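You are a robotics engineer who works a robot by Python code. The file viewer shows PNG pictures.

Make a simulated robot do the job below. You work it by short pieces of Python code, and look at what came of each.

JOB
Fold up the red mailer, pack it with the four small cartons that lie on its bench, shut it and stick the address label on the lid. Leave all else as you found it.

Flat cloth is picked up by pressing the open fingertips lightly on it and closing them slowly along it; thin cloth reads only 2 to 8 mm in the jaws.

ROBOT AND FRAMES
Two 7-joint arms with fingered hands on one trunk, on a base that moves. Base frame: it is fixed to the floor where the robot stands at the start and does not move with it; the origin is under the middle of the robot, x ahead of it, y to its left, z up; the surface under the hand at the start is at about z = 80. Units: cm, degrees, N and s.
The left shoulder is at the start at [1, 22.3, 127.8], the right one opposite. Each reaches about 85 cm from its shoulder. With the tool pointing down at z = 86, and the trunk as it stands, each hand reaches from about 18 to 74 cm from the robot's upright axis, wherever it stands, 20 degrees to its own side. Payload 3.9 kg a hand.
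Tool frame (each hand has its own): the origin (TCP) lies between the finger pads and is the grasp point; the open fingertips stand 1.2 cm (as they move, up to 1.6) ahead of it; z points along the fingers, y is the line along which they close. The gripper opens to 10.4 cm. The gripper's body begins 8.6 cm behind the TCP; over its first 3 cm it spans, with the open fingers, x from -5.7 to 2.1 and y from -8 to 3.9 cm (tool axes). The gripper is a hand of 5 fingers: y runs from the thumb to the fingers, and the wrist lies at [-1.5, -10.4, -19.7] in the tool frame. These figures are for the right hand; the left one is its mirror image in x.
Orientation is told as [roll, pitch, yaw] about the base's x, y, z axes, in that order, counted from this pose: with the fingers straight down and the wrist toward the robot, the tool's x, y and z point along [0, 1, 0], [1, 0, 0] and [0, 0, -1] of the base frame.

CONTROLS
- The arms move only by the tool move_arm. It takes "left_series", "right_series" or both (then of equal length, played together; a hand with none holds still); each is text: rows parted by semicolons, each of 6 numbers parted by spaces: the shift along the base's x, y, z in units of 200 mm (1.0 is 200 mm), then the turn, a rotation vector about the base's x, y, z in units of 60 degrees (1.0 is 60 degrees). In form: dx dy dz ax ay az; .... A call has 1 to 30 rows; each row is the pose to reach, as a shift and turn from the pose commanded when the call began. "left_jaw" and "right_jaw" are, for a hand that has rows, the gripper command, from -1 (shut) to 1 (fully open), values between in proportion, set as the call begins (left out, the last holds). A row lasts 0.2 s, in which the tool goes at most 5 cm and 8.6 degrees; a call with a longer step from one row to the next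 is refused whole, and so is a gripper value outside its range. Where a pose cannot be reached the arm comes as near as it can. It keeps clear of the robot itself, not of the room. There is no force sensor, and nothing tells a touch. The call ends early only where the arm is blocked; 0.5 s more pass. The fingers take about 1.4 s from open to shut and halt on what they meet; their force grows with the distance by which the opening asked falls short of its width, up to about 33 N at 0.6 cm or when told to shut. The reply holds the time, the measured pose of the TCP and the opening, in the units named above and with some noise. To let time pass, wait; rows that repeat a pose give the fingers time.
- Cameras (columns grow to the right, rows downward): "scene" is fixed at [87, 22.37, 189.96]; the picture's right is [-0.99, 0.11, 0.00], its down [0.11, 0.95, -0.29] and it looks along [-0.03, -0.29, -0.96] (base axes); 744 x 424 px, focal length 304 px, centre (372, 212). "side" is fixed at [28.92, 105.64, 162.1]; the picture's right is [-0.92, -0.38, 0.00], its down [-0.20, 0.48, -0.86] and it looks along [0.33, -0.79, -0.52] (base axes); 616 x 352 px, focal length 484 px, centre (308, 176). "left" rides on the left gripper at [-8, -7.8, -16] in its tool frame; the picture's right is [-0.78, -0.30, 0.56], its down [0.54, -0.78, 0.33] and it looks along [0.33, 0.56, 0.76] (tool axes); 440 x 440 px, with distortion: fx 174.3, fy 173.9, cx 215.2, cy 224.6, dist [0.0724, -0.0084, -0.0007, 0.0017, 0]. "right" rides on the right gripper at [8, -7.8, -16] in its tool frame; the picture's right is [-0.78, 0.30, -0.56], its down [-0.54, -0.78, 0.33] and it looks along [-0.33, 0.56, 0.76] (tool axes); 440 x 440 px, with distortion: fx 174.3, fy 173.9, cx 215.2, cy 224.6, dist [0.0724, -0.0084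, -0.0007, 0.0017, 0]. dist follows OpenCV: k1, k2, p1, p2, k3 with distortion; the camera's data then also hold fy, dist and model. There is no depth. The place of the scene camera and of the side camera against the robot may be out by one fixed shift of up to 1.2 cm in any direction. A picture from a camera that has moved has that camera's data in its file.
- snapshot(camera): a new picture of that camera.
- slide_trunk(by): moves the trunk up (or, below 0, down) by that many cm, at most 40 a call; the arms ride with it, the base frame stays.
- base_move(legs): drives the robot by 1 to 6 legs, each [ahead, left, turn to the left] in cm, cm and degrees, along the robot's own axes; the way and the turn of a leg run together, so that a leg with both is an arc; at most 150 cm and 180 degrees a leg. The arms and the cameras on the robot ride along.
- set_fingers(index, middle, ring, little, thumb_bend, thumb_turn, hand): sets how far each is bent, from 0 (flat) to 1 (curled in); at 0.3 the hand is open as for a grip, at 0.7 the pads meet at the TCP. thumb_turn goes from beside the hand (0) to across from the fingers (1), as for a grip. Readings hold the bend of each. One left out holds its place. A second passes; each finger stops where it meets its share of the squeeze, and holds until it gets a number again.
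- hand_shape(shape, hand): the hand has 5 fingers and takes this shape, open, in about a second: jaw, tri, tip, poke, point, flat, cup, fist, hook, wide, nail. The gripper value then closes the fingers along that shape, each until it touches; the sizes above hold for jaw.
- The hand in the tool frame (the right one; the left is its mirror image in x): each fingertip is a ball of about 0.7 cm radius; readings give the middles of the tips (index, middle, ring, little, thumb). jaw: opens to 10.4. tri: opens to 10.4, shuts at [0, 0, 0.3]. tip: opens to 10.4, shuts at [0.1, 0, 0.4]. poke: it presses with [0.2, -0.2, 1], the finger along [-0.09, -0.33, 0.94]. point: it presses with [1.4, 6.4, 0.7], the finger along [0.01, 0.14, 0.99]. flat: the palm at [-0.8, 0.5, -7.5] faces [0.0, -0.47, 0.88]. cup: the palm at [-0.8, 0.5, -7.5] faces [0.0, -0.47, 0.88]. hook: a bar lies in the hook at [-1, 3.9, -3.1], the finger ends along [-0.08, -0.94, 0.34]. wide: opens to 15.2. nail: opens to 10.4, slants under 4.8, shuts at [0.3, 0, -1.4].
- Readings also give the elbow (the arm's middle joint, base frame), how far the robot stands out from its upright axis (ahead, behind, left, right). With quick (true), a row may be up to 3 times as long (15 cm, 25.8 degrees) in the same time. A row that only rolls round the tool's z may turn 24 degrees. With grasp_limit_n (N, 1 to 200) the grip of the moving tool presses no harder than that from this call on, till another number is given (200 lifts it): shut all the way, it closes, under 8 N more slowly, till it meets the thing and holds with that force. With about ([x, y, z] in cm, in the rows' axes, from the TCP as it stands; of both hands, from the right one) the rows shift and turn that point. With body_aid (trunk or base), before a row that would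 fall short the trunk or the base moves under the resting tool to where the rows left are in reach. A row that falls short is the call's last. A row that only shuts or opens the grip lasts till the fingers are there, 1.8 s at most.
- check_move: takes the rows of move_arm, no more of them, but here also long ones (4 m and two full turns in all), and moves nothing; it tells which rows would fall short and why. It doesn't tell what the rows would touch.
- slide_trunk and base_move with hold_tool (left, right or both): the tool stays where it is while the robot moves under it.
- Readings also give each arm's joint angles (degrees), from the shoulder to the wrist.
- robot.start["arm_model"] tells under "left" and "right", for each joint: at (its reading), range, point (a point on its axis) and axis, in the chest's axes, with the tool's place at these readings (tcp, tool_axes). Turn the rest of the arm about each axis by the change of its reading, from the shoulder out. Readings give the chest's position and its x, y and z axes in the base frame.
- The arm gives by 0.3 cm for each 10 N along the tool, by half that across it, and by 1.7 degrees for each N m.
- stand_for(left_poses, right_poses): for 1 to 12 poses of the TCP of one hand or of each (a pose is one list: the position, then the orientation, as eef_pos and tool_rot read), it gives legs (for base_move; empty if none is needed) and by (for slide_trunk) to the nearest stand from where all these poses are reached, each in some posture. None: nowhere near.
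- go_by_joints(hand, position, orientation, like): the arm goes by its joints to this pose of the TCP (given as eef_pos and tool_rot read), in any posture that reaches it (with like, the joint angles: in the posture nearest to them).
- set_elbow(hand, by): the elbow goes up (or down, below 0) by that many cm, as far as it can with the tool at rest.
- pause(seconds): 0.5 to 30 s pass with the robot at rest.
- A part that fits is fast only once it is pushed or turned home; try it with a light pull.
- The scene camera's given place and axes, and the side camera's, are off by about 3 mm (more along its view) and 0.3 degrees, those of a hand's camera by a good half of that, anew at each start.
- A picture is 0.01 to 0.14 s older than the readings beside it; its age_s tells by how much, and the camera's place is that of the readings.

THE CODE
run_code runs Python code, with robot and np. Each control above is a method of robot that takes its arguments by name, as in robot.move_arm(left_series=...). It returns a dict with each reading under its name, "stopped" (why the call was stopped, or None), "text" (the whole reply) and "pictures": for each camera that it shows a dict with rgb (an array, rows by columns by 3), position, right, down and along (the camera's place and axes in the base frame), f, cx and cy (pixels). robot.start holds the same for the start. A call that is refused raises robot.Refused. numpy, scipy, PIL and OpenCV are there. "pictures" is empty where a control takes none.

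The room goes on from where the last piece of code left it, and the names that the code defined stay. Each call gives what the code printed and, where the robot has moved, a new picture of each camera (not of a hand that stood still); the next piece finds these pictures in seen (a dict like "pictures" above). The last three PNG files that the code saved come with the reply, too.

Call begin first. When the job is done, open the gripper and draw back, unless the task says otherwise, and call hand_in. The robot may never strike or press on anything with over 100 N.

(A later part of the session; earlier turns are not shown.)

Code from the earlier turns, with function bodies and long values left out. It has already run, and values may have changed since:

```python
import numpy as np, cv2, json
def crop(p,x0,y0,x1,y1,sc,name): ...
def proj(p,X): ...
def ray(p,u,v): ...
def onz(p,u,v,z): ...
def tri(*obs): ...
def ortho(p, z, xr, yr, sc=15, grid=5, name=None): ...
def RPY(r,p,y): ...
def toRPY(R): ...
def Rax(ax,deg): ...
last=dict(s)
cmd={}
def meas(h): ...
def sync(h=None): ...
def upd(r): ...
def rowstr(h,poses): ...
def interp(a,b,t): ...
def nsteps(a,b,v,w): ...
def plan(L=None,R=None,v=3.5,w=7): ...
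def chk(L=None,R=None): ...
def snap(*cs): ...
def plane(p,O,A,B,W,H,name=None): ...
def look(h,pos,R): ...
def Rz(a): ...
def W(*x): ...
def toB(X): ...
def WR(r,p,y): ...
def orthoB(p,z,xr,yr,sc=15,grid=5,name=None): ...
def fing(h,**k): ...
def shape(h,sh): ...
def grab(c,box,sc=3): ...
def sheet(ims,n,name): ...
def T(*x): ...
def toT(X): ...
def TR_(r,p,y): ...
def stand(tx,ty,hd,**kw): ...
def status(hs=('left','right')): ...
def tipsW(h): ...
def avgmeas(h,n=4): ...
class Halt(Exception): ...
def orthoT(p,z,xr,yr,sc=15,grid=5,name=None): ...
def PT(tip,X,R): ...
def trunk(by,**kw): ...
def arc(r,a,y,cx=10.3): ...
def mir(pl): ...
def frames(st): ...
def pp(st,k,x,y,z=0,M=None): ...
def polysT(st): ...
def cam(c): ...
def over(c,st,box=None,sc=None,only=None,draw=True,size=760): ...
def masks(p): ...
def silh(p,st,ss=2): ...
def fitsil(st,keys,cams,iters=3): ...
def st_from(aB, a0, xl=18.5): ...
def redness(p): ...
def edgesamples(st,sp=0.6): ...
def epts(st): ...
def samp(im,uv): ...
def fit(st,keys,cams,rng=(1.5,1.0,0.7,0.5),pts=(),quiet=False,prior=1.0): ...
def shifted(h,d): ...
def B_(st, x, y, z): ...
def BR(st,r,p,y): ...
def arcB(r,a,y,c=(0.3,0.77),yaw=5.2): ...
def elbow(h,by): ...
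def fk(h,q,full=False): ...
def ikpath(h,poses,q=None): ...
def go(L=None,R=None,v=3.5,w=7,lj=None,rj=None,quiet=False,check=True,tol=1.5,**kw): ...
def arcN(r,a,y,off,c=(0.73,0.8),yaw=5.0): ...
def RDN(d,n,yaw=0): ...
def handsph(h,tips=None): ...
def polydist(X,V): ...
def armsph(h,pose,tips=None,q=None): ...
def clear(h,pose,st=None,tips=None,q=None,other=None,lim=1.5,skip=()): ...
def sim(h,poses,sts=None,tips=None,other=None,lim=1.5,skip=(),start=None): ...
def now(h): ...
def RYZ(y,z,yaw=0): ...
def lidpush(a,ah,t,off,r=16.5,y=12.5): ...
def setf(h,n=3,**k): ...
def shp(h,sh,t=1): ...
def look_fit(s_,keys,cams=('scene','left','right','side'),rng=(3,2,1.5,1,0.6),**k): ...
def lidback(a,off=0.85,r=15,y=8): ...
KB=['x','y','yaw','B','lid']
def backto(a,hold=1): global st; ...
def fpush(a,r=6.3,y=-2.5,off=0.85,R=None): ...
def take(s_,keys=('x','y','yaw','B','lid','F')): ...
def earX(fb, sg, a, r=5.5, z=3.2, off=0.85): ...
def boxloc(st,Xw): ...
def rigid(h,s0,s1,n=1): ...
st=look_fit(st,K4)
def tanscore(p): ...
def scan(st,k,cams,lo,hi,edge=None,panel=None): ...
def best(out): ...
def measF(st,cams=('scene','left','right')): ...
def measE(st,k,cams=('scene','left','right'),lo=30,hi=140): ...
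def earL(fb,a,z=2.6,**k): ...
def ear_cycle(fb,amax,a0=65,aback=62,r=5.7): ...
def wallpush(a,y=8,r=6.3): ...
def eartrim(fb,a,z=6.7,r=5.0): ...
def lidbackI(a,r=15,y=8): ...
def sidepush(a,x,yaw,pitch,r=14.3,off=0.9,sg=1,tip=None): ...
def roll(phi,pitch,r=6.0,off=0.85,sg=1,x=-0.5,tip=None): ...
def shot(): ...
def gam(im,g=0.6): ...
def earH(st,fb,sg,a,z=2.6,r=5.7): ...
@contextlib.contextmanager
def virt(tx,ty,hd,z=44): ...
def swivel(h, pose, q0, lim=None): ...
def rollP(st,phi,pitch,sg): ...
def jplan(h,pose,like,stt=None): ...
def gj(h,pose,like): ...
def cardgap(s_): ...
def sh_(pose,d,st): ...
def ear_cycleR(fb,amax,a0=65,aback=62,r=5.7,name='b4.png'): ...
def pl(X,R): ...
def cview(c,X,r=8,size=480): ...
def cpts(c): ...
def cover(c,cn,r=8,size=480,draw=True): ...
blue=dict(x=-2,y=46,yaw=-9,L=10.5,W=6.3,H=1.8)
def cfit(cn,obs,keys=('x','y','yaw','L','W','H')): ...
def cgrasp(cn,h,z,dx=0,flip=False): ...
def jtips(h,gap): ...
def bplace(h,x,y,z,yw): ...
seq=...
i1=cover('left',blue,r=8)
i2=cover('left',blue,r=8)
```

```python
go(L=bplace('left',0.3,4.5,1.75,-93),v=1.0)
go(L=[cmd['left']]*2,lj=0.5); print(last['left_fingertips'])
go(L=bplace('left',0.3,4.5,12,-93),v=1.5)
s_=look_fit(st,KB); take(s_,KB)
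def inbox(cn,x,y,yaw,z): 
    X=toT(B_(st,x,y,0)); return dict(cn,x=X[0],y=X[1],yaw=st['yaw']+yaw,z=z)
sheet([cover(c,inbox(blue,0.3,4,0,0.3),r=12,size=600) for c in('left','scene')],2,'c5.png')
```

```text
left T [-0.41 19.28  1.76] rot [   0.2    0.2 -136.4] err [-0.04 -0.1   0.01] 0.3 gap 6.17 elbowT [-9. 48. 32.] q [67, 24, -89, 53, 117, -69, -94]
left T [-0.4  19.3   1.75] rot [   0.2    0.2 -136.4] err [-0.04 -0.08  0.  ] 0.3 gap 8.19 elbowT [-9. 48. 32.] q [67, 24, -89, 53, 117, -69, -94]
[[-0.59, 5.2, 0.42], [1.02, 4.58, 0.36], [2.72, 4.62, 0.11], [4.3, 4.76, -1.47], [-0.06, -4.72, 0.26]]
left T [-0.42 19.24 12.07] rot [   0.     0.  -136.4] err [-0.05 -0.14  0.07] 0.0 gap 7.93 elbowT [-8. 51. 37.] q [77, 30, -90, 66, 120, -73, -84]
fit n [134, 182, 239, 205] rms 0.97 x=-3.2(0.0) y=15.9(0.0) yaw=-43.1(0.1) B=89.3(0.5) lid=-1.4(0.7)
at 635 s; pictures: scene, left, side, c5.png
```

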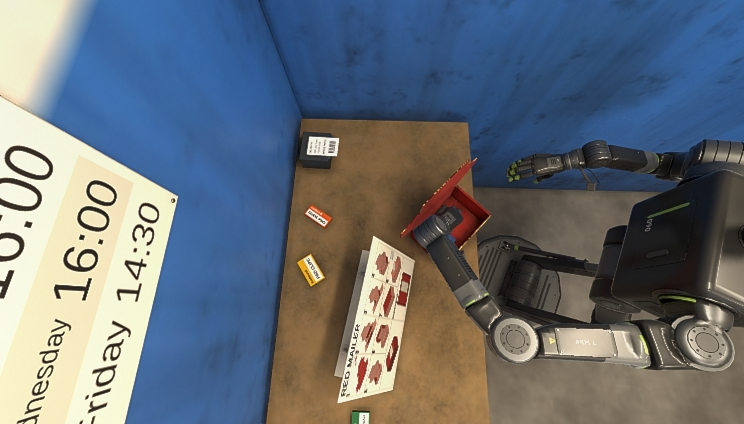

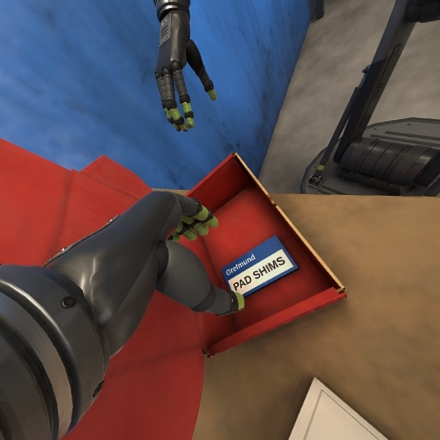

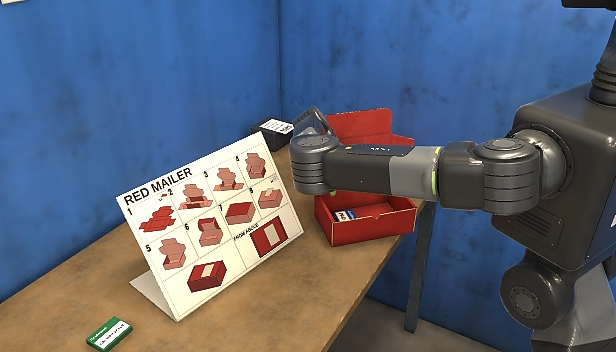

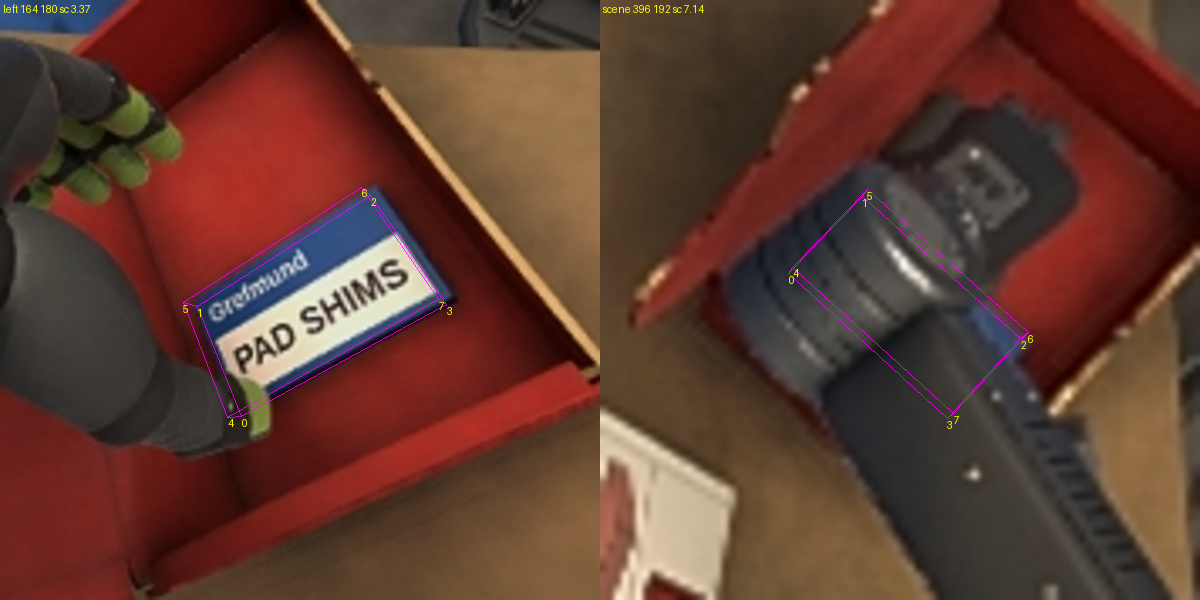

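```python
go(L=[(B_(st,-3,5,16),BR(st,0,0,-60)),(B_(st,-8,2,16),BR(st,0,0,-10))],quiet=True)
stand(-56,36,-12,hold_tool='left'); status()
s_=look_fit(st,KB); take(s_,KB); measF(st,('left','right'))
way=[dict(st,x=x,y=y,yaw=yw) for x,y,yw in((-5,19,-25),(-5.5,25,-10),(-5.5,36,-10),(-4.5,50,-10))]
a=dict(st)
for b in way:
    for t in (0.5,1):
        s_=dict(a); s_.update({k:a[k]+(b[k]-a[k])*t for k in('x','y','yaw')}); print(cardgap(s_),clear('right',meas('right'),s_,None,last['right_joint angles'],lim=5))
    a=b
seq=[(B_(st,-7.95,-3,12),BR(st,0,0,0)),(B_(st,-7.95,-3,5.2),BR(st,0,0,0))]+[(B_(b,-7.95,-3,5.2),BR(b,0,0,0)) for b in way]
sim('left',seq,None,tips=jtips('left',3),other=now('right')); chk(L=seq)
```

```text
stop None robot at T [-55.79  36.16] -12.2 out [57.5, 33.4, 39.0, 47.4]
left T [-7.62 22.71 16.1 ] rot [  0.    0.3 -53. ] err [0. 0. 0.] 0.0 gap 7.93 elbowT [-17.  61.  40.] q [86, 22, -98, 93, 62, -51, 41]
right T [-29.27  10.65   7.85] rot [  0.  -18.1  16. ] err [0. 0. 0.] 0.0 gap 9.66 elbowT [-74.  -1.  18.] q [-27, 33, -1, 137, 32, -48, -4]
fit n [213, 179, 236, 185] rms 0.84 x=-3.4(0.0) y=16.1(0.0) yaw=-43.6(0.1) B=86.7(0.6) lid=1.5(0.8)
F [('left', 87.5, 61.2), ('right', 88.5, 40.2)]
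([(3.4, 'wL'), (4.4, 'base')], 'wall', np.float64(31.4)) 
([(2.4, 'base'), (2.4, 'sL')], 'wall', np.float64(32.6)) 
([(3.2, 'sL'), (3.4, 'B')], 'wall', np.float64(35.8)) 
([(5.5, 'sL'), (5.6, 'B')], 'wall', np.float64(39.3)) 
([(6.5, 'sL'), (6.6, 'B')], 'wall', np.float64(44.8)) 
([(7.5, 'B'), (7.5, 'base')], 'wall', np.float64(50.3)) 
([(8.1, 'sR'), (8.2, 'base')], 'wall', np.float64(57.3)) 
([(8.9, 'sR'), (9.0, 'base')], 'wall', np.float64(64.3)) 
0 q [81, 14, -100, 94, 47, -58, 62] e0.00 el [-18.  57.  38.] 
1 q [74, 12, -103, 88, 39, -52, 64] e0.00 el [-19.  57.  34.] 
2 q [70, 9, -100, 92, 31, -70, 84] e0.00 el [-20.  55.  32.] 
3 q [68, 11, -99, 97, 29, -82, 97] e0.00 el [-20.  56.  31.] 
4 q [69, 30, -102, 113, 25, -80, 97] e0.00 el [-21.  67.  32.] 
5 q [70, 56, -106, 123, 21, -65, 91] e0.00 el [-27.  80.  36.] 
every row is in reach
left fingertips at the last pose, as now bent (base frame): [[56.3, 29.1, 84.8], [56.9, 30.7, 84.8], [57.3, 32.3, 85.1], [57.9, 33.8, 86.6], [47.7, 32.6, 84.9]]
at 646 s; pictures: scene, right, left, side
```

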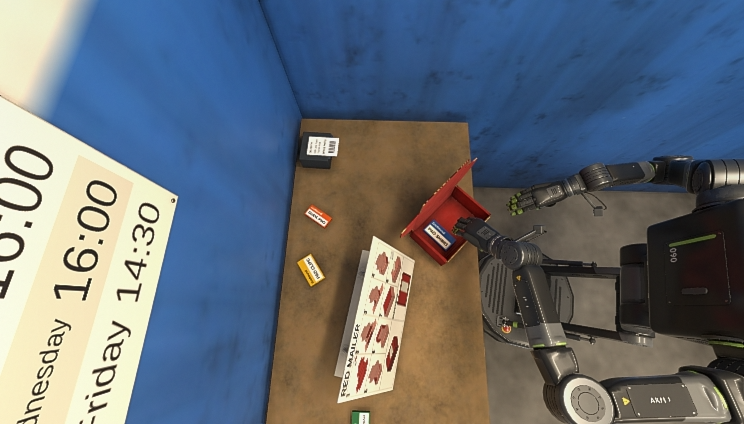

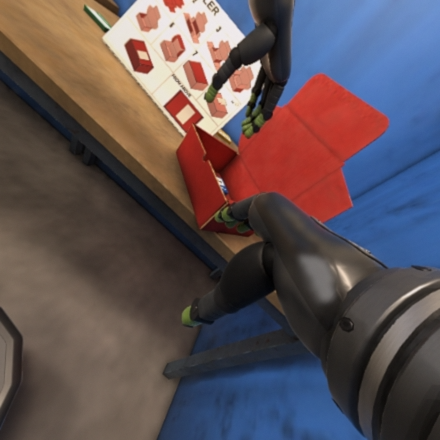

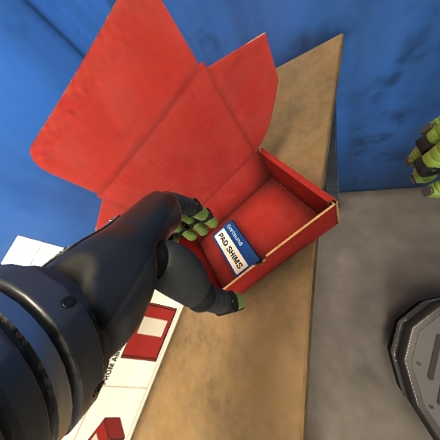

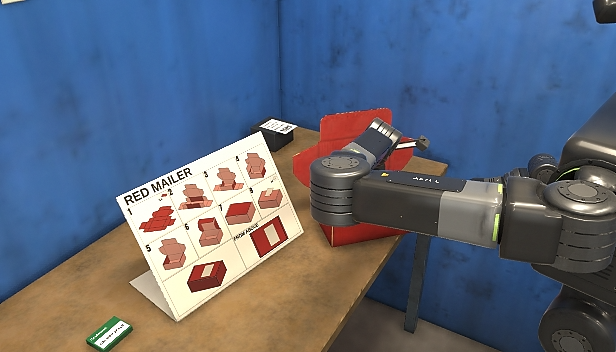

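```python
way=[dict(st,x=x,y=y,yaw=yw) for x,y,yw in((-5.5,14.5,-22),(-6.3,16,-3))]
go(L=(B_(st,-7.9,-2,12),BR(st,0,0,0)),lj=-0.2,quiet=True); go(L=(B_(st,-7.9,-2,5.2),BR(st,0,0,0)),v=2,quiet=True)
go(L=[cmd['left']]*2,lj=-1,grasp_limit_n=20,quiet=True); upd(robot.pause(seconds=0.5)); status(['left'])
take(look_fit(st,KB),KB)
for b in way:
    go(L=rigid('left',dict(st),b,4),v=1.2,w=3,quiet=True)
    take(look_fit(dict(st,**{k:b[k] for k in('x','y','yaw')}),KB),KB); print(cardgap(st))
sheet([over('left',st,size=500),over('side',st,size=500),over('scene',st,size=500)],3,'c6.png')
```

```text
left T [-10.51  20.23   5.26] rot [ -0.1   0.1 -44. ] err [-0.04  0.17  0.06] 0.4 gap 0.0 elbowT [-19.  57.  34.] q [73, 14, -102, 88, 40, -52, 62]
fit n [207, 128, 174, 173] rms 0.78 x=-3.5(0.0) y=16.4(0.0) yaw=-41.4(0.1) B=86.6(0.5) lid=1.1(0.8)
fit n [254, 128, 190, 215] rms 0.86 x=-5.4(0.0) y=14.5(0.0) yaw=-21.6(0.1) B=85.1(0.5) lid=3.0(0.6)
([(6.1, 'base'), (6.1, 'sL')], 'wall', np.float64(28.1))
fit n [216, 147, 165, 245] rms 0.81 x=-6.3(0.0) y=15.8(0.0) yaw=-5.8(0.1) B=84.7(0.4) lid=3.8(0.6)
([(6.1, 'sL'), (6.3, 'base')], 'wall', np.float64(30.5))
at 662 s; pictures: scene, left, side, c6.png
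```

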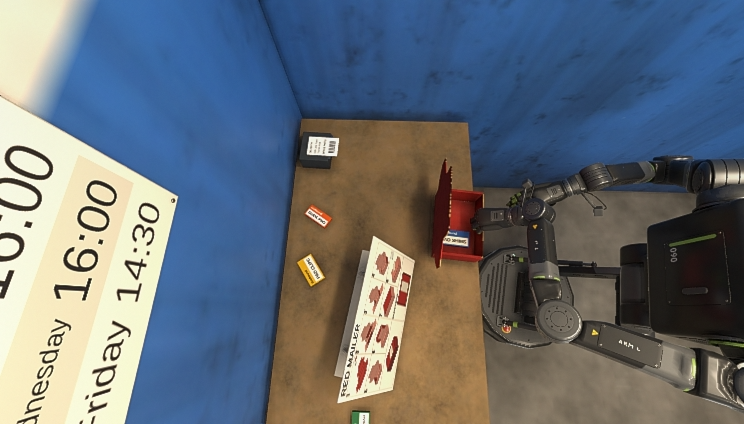

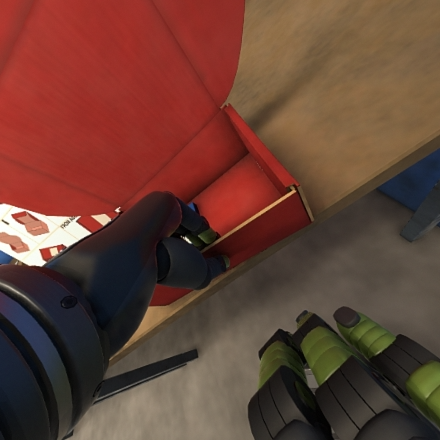

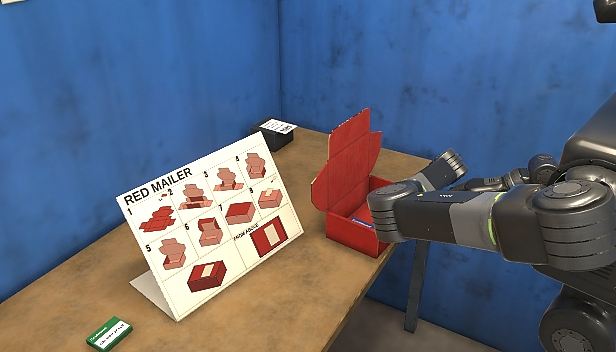

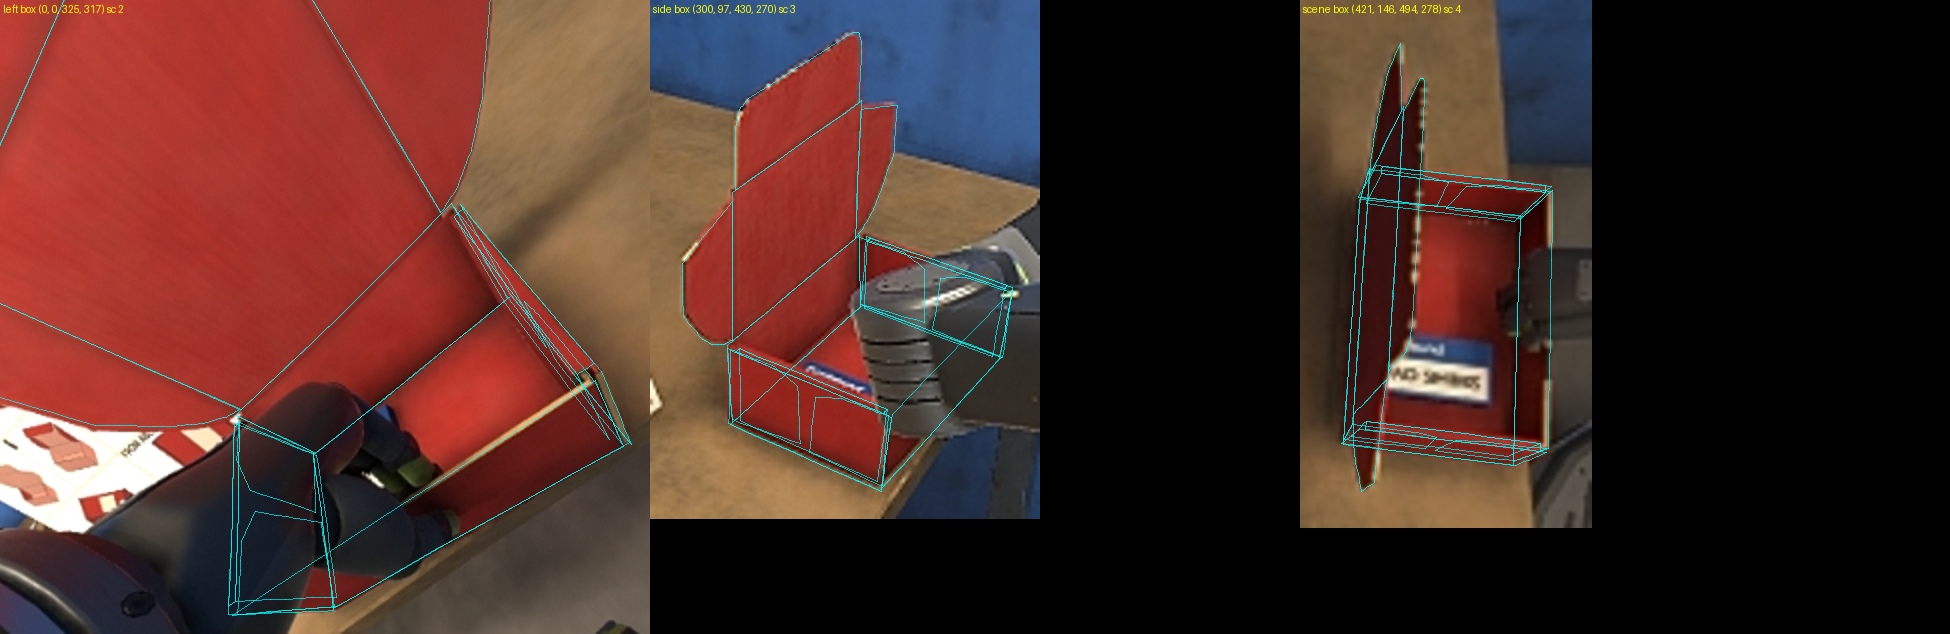

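```python
way=[dict(st,x=x,y=y,yaw=yw) for x,y,yw in((-6.3,25,-3),(-6,37,-5),(-4.5,50,-9))]
for b in way:
    sim('left',rigid('left',dict(st),b,1),None,other=now('right'))
    go(L=rigid('left',dict(st),b,4),v=1.5,w=3,quiet=True)
    take(look_fit(dict(st,**{k:b[k] for k in('x','y','yaw')}),KB),KB); g=cardgap(st); print(g)
    if g[0][0][0]<3: break
sheet([over('left',st,size=500),over('side',st,size=500),over('scene',st,size=500)],3,'c7.png')
```

```text
0 q [64, 10, -95, 95, 27, -89, 100] e0.00 el [-21.  55.  29.] 
fit n [213, 152, 257, 237] rms 0.78 x=-6.3(0.0) y=25.2(0.0) yaw=-1.5(0.1) B=84.5(0.4) lid=4.1(0.5)
([(7.3, 'B'), (7.3, 'base')], 'wall', np.float64(40.5))
0 q [63, 32, -96, 114, 23, -84, 96] e0.00 el [-22.  68.  31.] 
fit n [265, 147, 210, 205] rms 0.85 x=-6.0(0.0) y=37.1(0.0) yaw=-3.9(0.1) B=83.8(0.4) lid=5.0(0.5)
([(7.5, 'B'), (7.6, 'base')], 'wall', np.float64(52.0))
0 q [65, 58, -100, 122, 22, -64, 86] e0.00 el [-28.  81.  35.] 
fit n [238, 143, 171, 232] rms 0.88 x=-4.5(0.0) y=50.0(0.0) yaw=-9.4(0.1) B=83.6(0.4) lid=5.3(0.5)
([(8.8, 'sR'), (8.9, 'B')], 'wall', np.float64(64.3))
at 674 s; pictures: scene, left, side, c7.png
```

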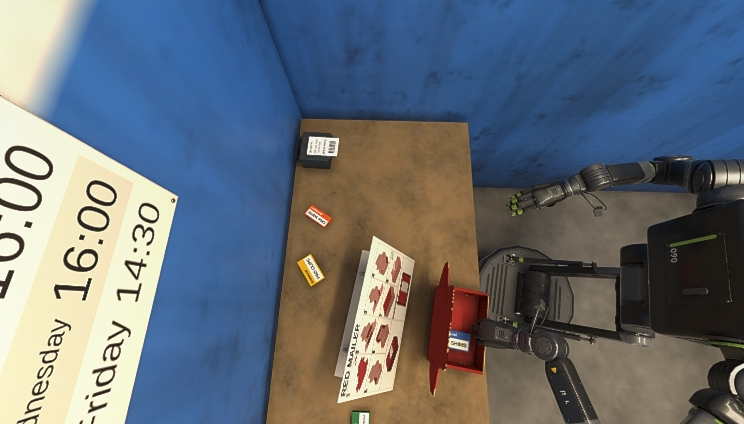

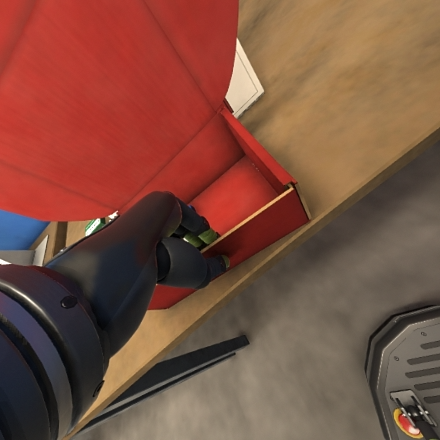

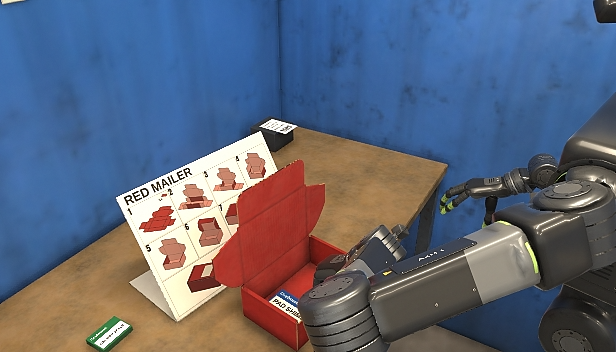

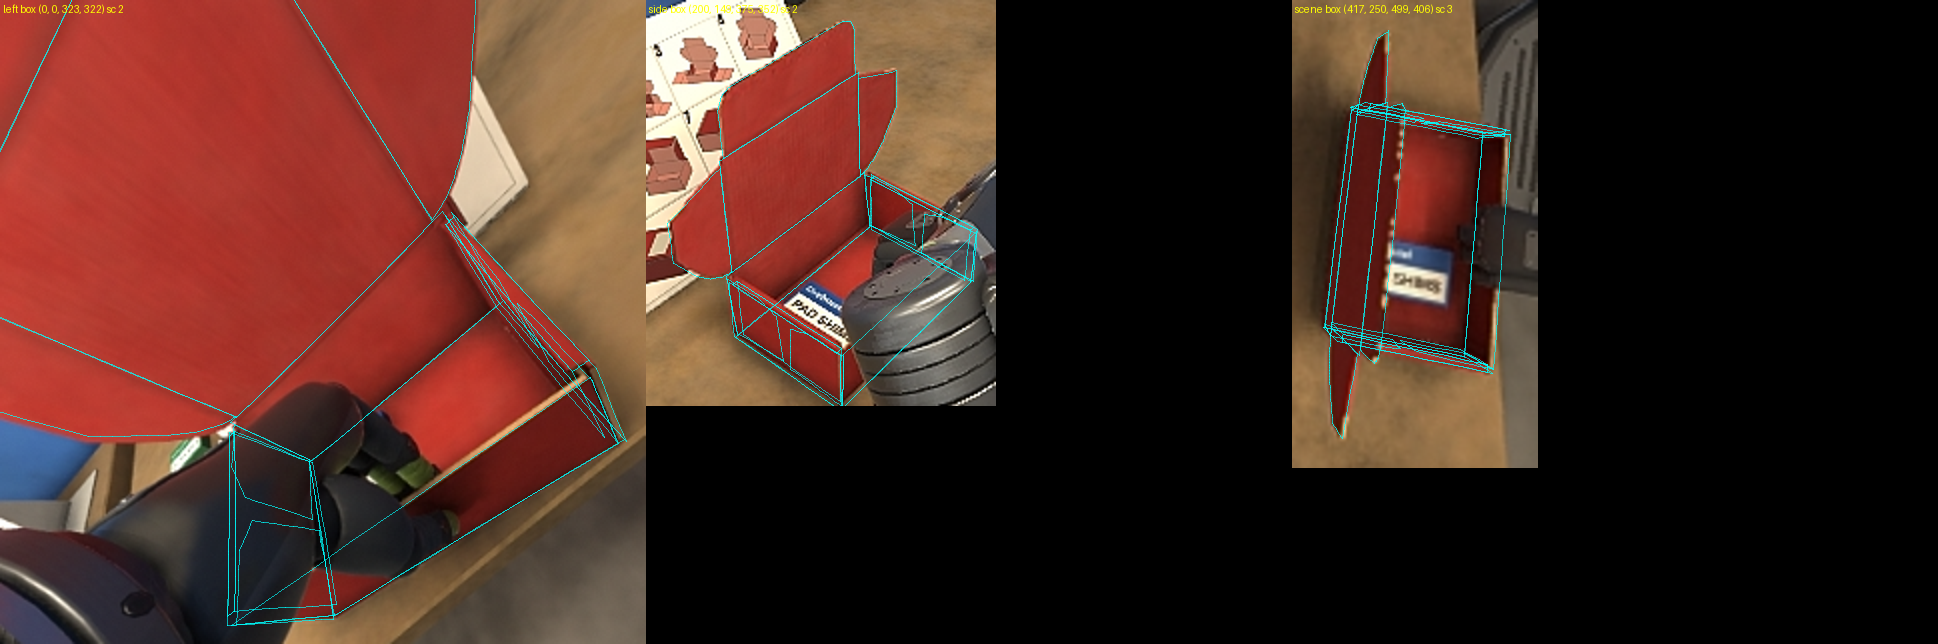

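```python
p=cam('left'); print('leg foot',toT(onz(p,243,343,0)))
go(L=[cmd['left']]*2,lj=-0.2,quiet=True); go(L=shifted('left',(0,0,7)),v=2,quiet=True)
take(look_fit(st,KB),KB); measF(st,('left',))
green=dict(x=25,y=80,yaw=-5,L=9,W=5.5,H=1.5)
print(toT(onz(cam('side'),109,333,81.5)),toT(onz(cam('scene'),361,411,81.5)))
X=toT(onz(cam('side'),109,333,81.5)); green.update(x=X[0],y=X[1],yaw=-90)
sheet([cover(c,green,r=9) for c in('scene','side')],2,'c8.png')
```

```text
leg foot [-10.97  95.61 -80.  ]
fit n [241, 192, 164, 207] rms 0.94 x=-4.5(0.0) y=50.1(0.0) yaw=-9.4(0.1) B=83.3(0.4) lid=5.7(0.5)
F [('left', 88.5, 50.5)]
[26.22 79.29  1.5 ] [26.41 75.49  1.5 ]
at 680 s; pictures: scene, left, side, c8.png
```

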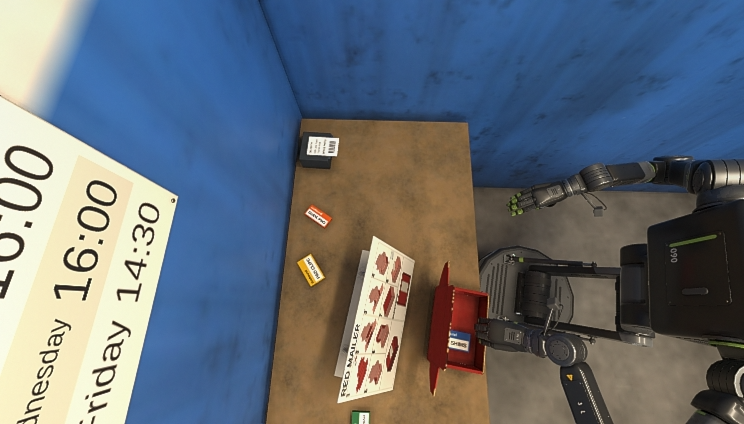

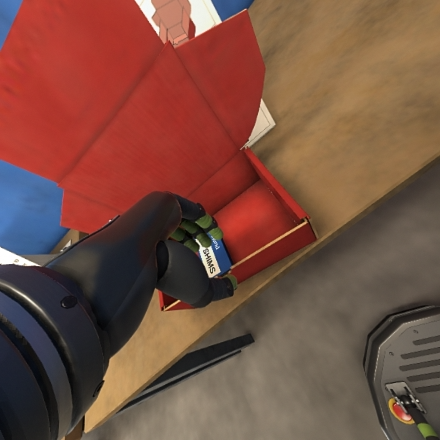

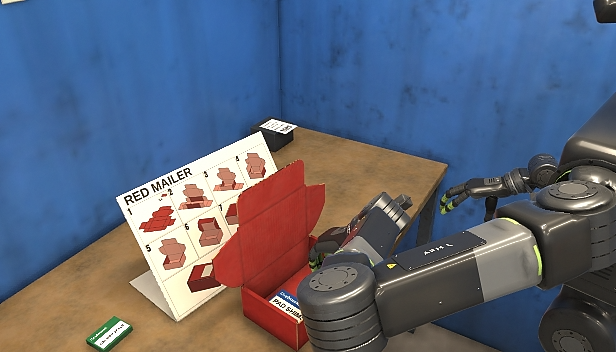

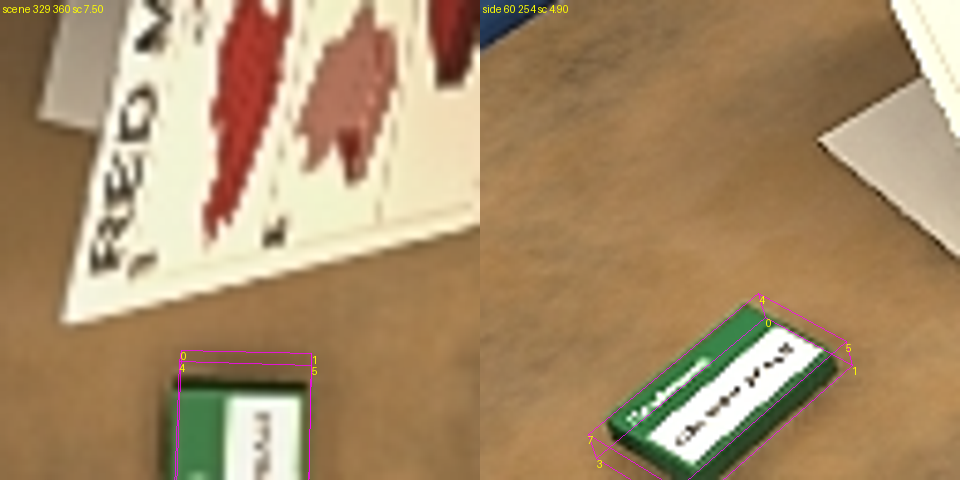

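```python
green.update(x=26.2,y=79.5,L=7.9,W=4.8,H=1.3,yaw=-90)
w=[(T(-14,52,15),TR_(0,0,-10)),(T(-8,76,15),TR_(0,0,-10))]
sim('left',w,st,other=now('right'),lim=3); go(L=w)
stand(-46,56,-22,hold_tool='left'); status()
w=[(T(5,83,14),TR_(0,0,-5)),(T(22,83,10),TR_(0,0,0)),cgrasp(dict(green,yaw=90),'left',1.3)]
sim('left',w,st,other=now('right'),lim=3); chk(L=w)
```

```text
0 q [76, 68, -95, 135, 36, -71, 79] e0.00 el [-31.  84.  40.] 
1 q [77, 96, -94, 110, 69, -38, 26] e0.00 el [-45.  90.  44.] 
left T [-7.96 76.11 15.  ] rot [ -0.3  -0.2 -10.4] err [0.04 0.11 0.  ] 0.5 gap 4.08 elbowT [-45.  90.  44.] q [72, 96, -90, 109, 71, -37, 25]
stop None robot at T [-46.32  56.73] -14.5 out [38.7, 33.3, 61.2, 47.2]
left T [-8.01 76.07 14.95] rot [  0.2  -0.3 -10.4] err [0. 0. 0.] 0.0 gap 4.08 elbowT [-27. 107.  42.] q [69, 84, -94, 144, 31, -66, 78]
right T [-20.85  29.58   8.01] rot [  0.  -18.1  13.5] err [0. 0. 0.] 0.0 gap 9.66 elbowT [-66.  20.  18.] q [-27, 32, -2, 136, 32, -48, -4]
0 q [73, 81, -91, 116, 47, -53, 61] e0.00 el [-25. 107.  42.] 
1 q [74, 55, -91, 71, 60, -44, 45] e0.00 el [-14.  98.  38.] 
2 q [67, 37, -91, 43, 65, -34, 36] e0.00 el [-11.  89.  33.] table:midT 0.1,idxT 0.2,thT 0.2
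every row is in reach
left fingertips at the last pose, as now bent (base frame): [[97.8, 55.1, 81.0], [97.9, 56.9, 81.0], [98.3, 58.5, 81.4], [98.8, 59.8, 82.6], [92.2, 56.5, 81.1]]
at 690 s; pictures: scene, right, left, side
```

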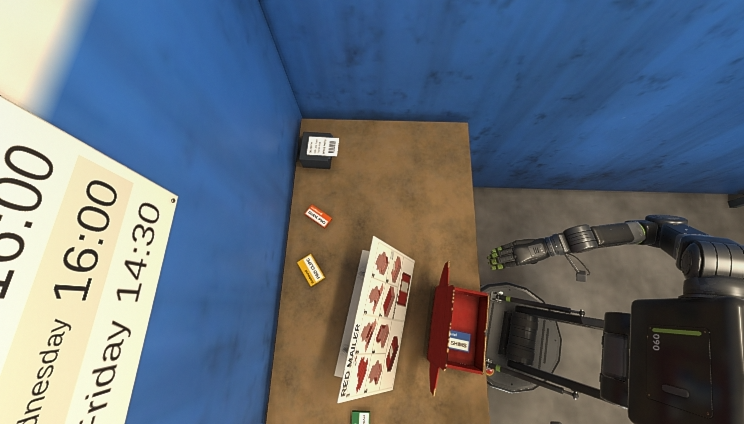

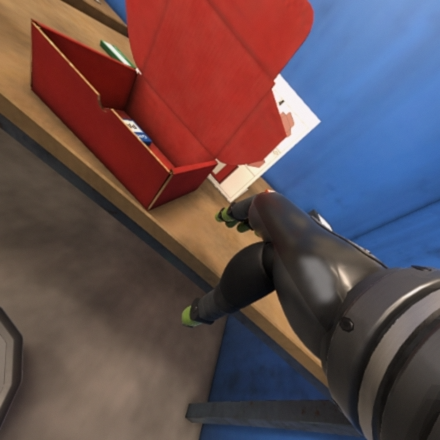

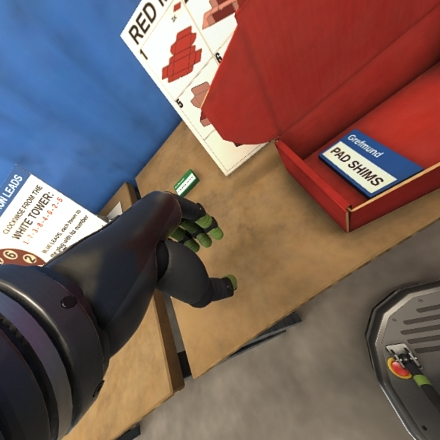

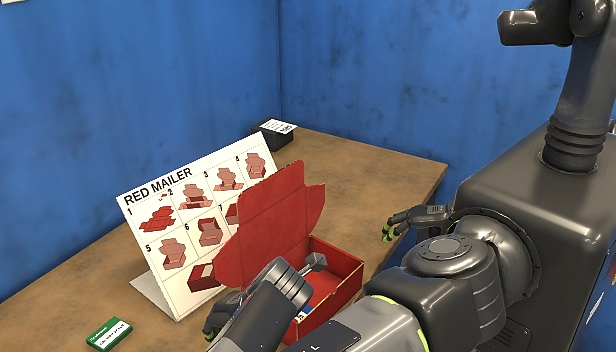

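```python
go(L=[(T(5,83,14),TR_(0,0,-5)),(T(23,84,8),TR_(0,0,0))],lj=0.45)
snap('scene','side','left')
sheet([cover(c,green,r=7,size=600) for c in('left','side')],2,'c9.png')
```

```text
left T [23.21 84.16  8.22] rot [-0.2  0.  -0.1] err [0.21 0.16 0.22] 0.2 gap 7.7 elbowT [-14.  97.  37.] q [72, 53, -90, 64, 62, -40, 40]
at 695 s; pictures: scene, left, side, c9.png
```

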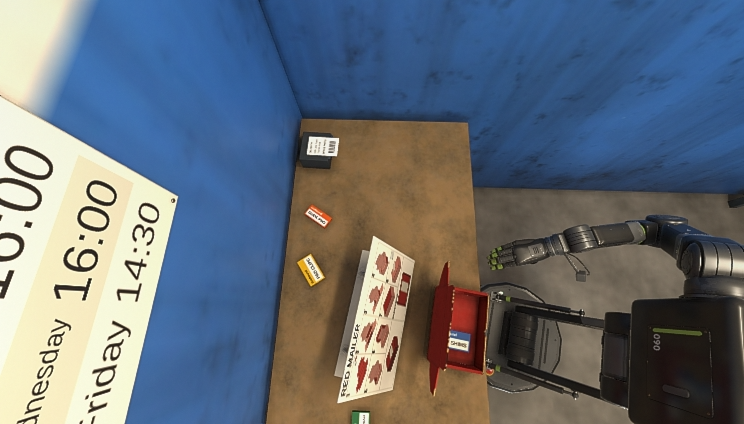

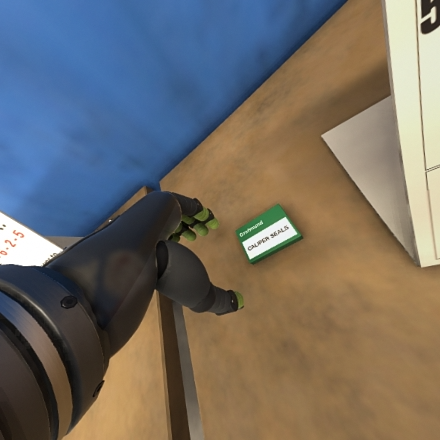

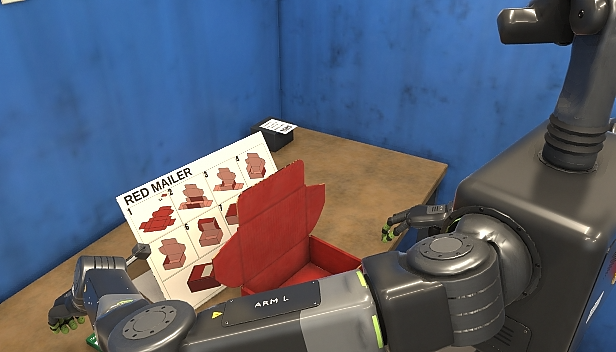

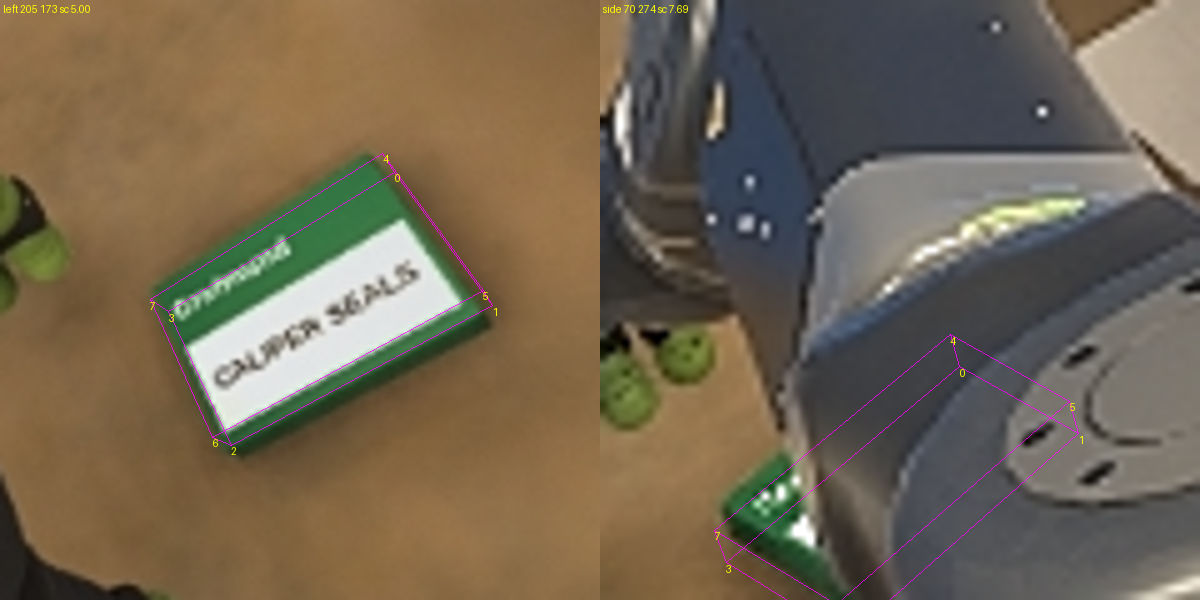

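```python
cfit(green,[('left',4,370,148),('left',7,148,287),('left',6,218,445),('left',2,238,460),('left',1,495,322),('left',5,485,300)])
gg=dict(green,yaw=green['yaw']+180)
go(L=cgrasp(gg,'left',5),lj=0.4,quiet=True); go(L=cgrasp(gg,'left',1.2),v=1.2)
snap('left'); i1=cover('left',green,r=8)
go(L=[cmd['left']]*2,lj=-1,grasp_limit_n=12,quiet=True); upd(robot.pause(seconds=0.5)); status(['left']); print(last['left_fingertips'],toT(tipsW('left')))
snap('left'); i2=cover('left',green,r=8)
go(L=cgrasp(gg,'left',5),v=1.2); snap('left','side')
sheet([i1,i2,cover('left',dict(green,z=3.7),r=8)],3,'c10.png')
```

```text
{'x': 26.13, 'y': 79.53, 'yaw': -90.02, 'L': 7.63, 'W': 5.42, 'H': 1.56} rms 0.31
left T [26.23 79.15  1.4 ] rot [-0.1  0.  -0.1] err [0.1  0.02 0.2 ] 0.1 gap 7.42 elbowT [-11.  89.  33.] q [66, 37, -88, 42, 64, -34, 35]
left T [26.17 79.13  1.24] rot [-0.1  0.  -0.1] err [0.04 0.   0.04] 0.1 gap 4.77 elbowT [-11.  89.  33.] q [66, 37, -88, 42, 64, -34, 35]
[[-0.59, 2.97, 0.4], [1.27, 2.98, 0.34], [2.81, 2.95, -0.03], [4.36, 2.56, -1.16], [-0.1, -3.55, 0.25]] [[29.14 78.54  0.84]
 [29.15 80.4   0.9 ]
 [29.13 81.94  1.27]
 [28.74 83.49  2.39]
 [22.62 79.04  0.99]]
left T [26.33 79.19  5.23] rot [-0.1 -0.1 -0.1] err [0.2  0.06 0.23] 0.2 gap 4.75 elbowT [-11.  91.  35.] q [71, 41, -90, 50, 63, -38, 39]
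at 704 s; pictures: scene, left, side, c10.png
```

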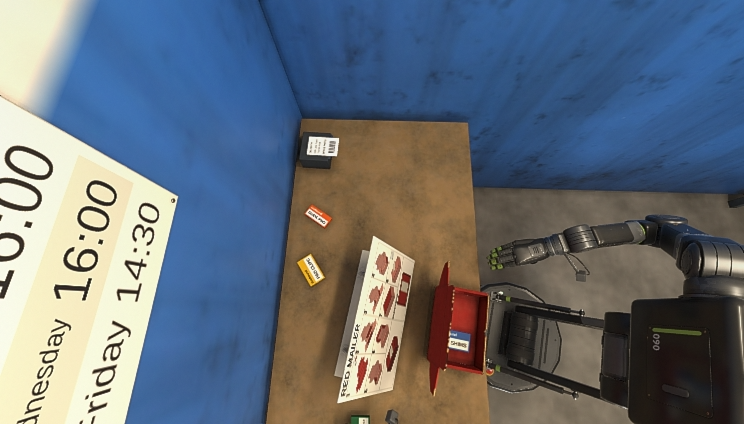

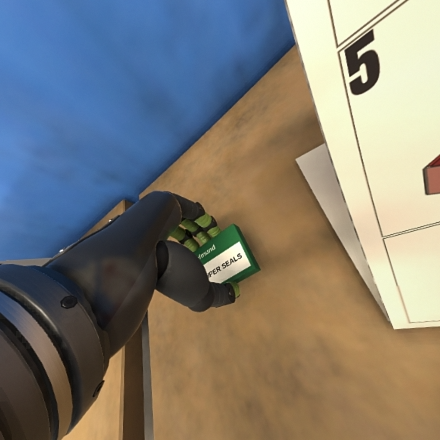

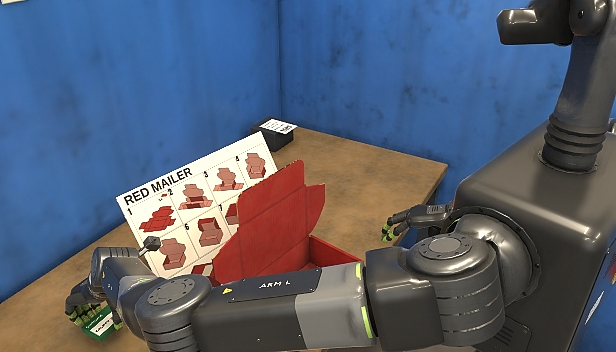

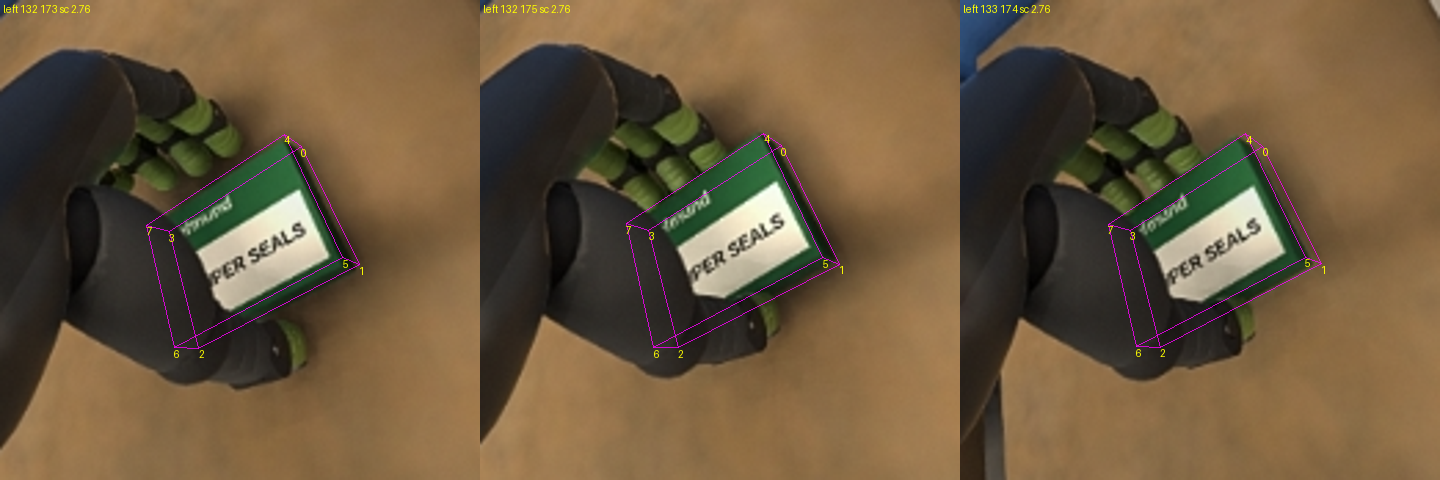

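```python
seq=[(T(24,83,12),TR_(0,0,-5)),(T(6,83,13),TR_(0,0,-35)),(T(-5,74,14),TR_(0,0,-75)),(T(-6,62,14),TR_(0,0,-95)),bplace('left',-0.1,4.0,12,-90)]
sim('left',seq+[bplace('left',-0.1,4.0,3.05,-90)],st,other=now('right'),lim=3); chk(L=seq)
go(L=seq,v=2.5,w=6)
take(look_fit(st,KB),KB)
sheet([cover('left',inbox(blue,-0.3,4,0,0.3),r=12,size=600),cover('scene',inbox(blue,-0.3,4,0,0.3),r=12,size=600)],2,'c11.png')
```

```text
0 q [76, 53, -89, 65, 68, -43, 32] e0.00 el [-13.  97.  39.] 
1 q [73, 81, -91, 105, 77, -36, 8] e0.00 el [-25. 107.  42.] 
2 q [73, 81, -91, 119, 97, -42, -31] e0.00 el [-25. 107.  42.] 
3 q [75, 59, -91, 114, 97, -48, -34] e0.00 el [-16. 100.  39.] 
4 q [75, 44, -92, 102, 96, -48, -34] e0.00 el [-11.  92.  37.] 
5 q [66, 40, -94, 94, 94, -41, -42] e0.00 el [-12.  91.  33.] table:idxT 1.9,thT 1.9,midT 1.9 | base:idxT 1.6,thT 1.7,midT 1.7 | eFL:th1 2.9,th2 3.0 | wL:house 3.0 | pL:th1 2.3,th2 2.7 | iL:th1 2.3,th2 2.6,thT 2.7
every row is in reach
left fingertips at the last pose, as now bent (base frame): [[60.0, 32.8, 91.7], [61.6, 32.3, 91.7], [63.2, 31.9, 92.1], [64.8, 31.7, 93.3], [62.5, 38.9, 91.8]]
left T [-4.22 54.22 12.07] rot [  0.    0.1 -99.5] err [0.15 0.11 0.07] 0.2 gap 4.75 elbowT [-11.  92.  37.] q [75, 44, -91, 102, 97, -48, -35]
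fit n [208, 358, 203, 118] rms 0.76 x=-4.4(0.0) y=50.1(0.0) yaw=-9.0(0.1) B=84.9(0.4) lid=3.8(0.6)
at 712 s; pictures: scene, left, side, c11.png
```

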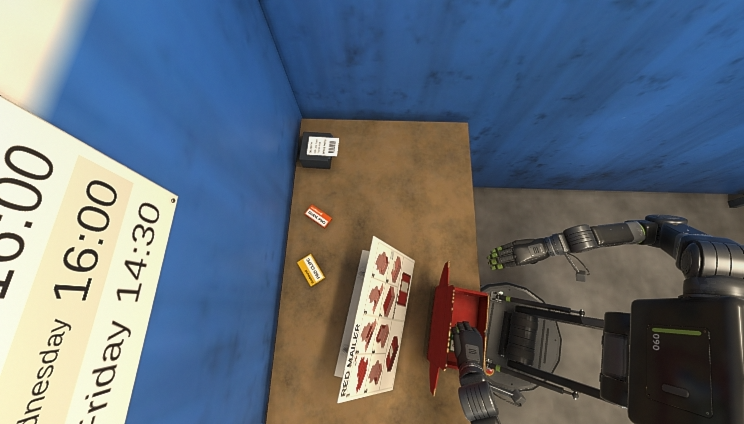

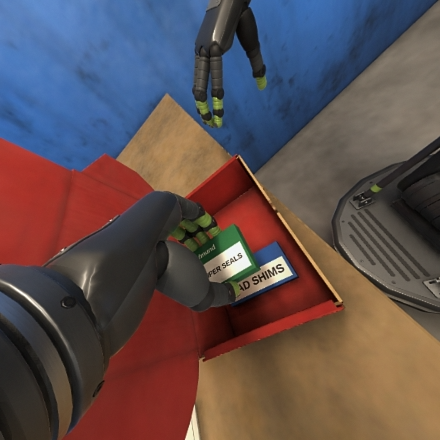

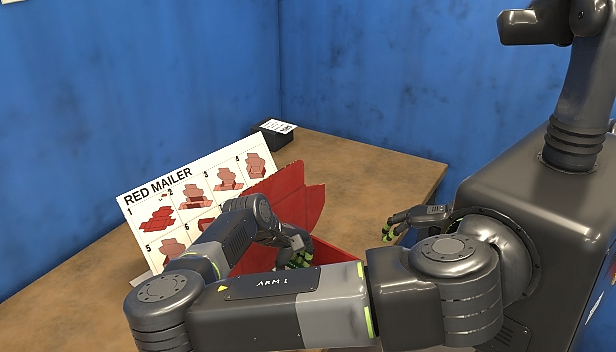

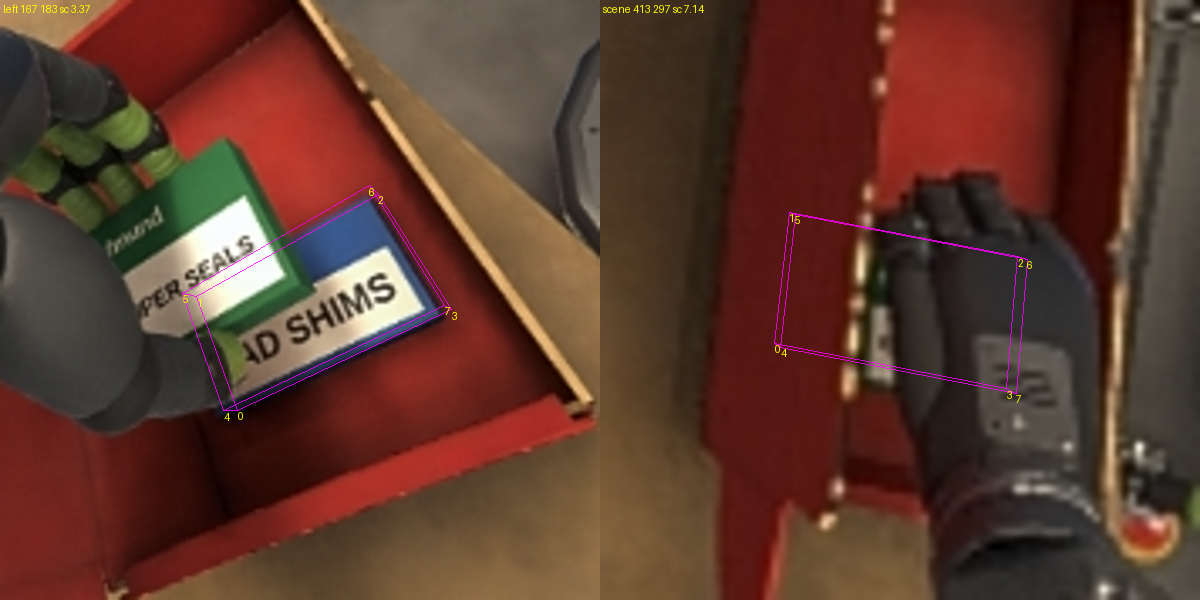

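```python
go(L=bplace('left',0.0,4.1,5,-90),v=1.5,quiet=True); go(L=bplace('left',0.0,4.1,3.0,-90),v=0.6)
snap('left'); i1=cover('left',inbox(green,0,4.2,0,1.7),r=10,size=600)
go(L=[cmd['left']]*2,lj=0.4,quiet=True)
go(L=bplace('left',0.0,4.1,12,-90),v=1.5)
snap('left'); sheet([i1,cover('left',inbox(green,0,4.2,0,1.7),r=12,size=600)],2,'c12.png')
```

```text
left T [-4.03 54.26  3.22] rot [ -0.2  -0.1 -98.9] err [0.15 0.01 0.22] 0.3 gap 4.73 elbowT [-12.  91.  33.] q [66, 41, -94, 94, 95, -41, -42]
left T [-4.01 54.21 12.13] rot [ -0.1  -0.1 -98.9] err [ 0.17 -0.05  0.13] 0.2 gap 7.62 elbowT [-11.  92.  37.] q [75, 44, -92, 102, 97, -48, -34]
at 720 s; pictures: scene, left, side, c12.png
```

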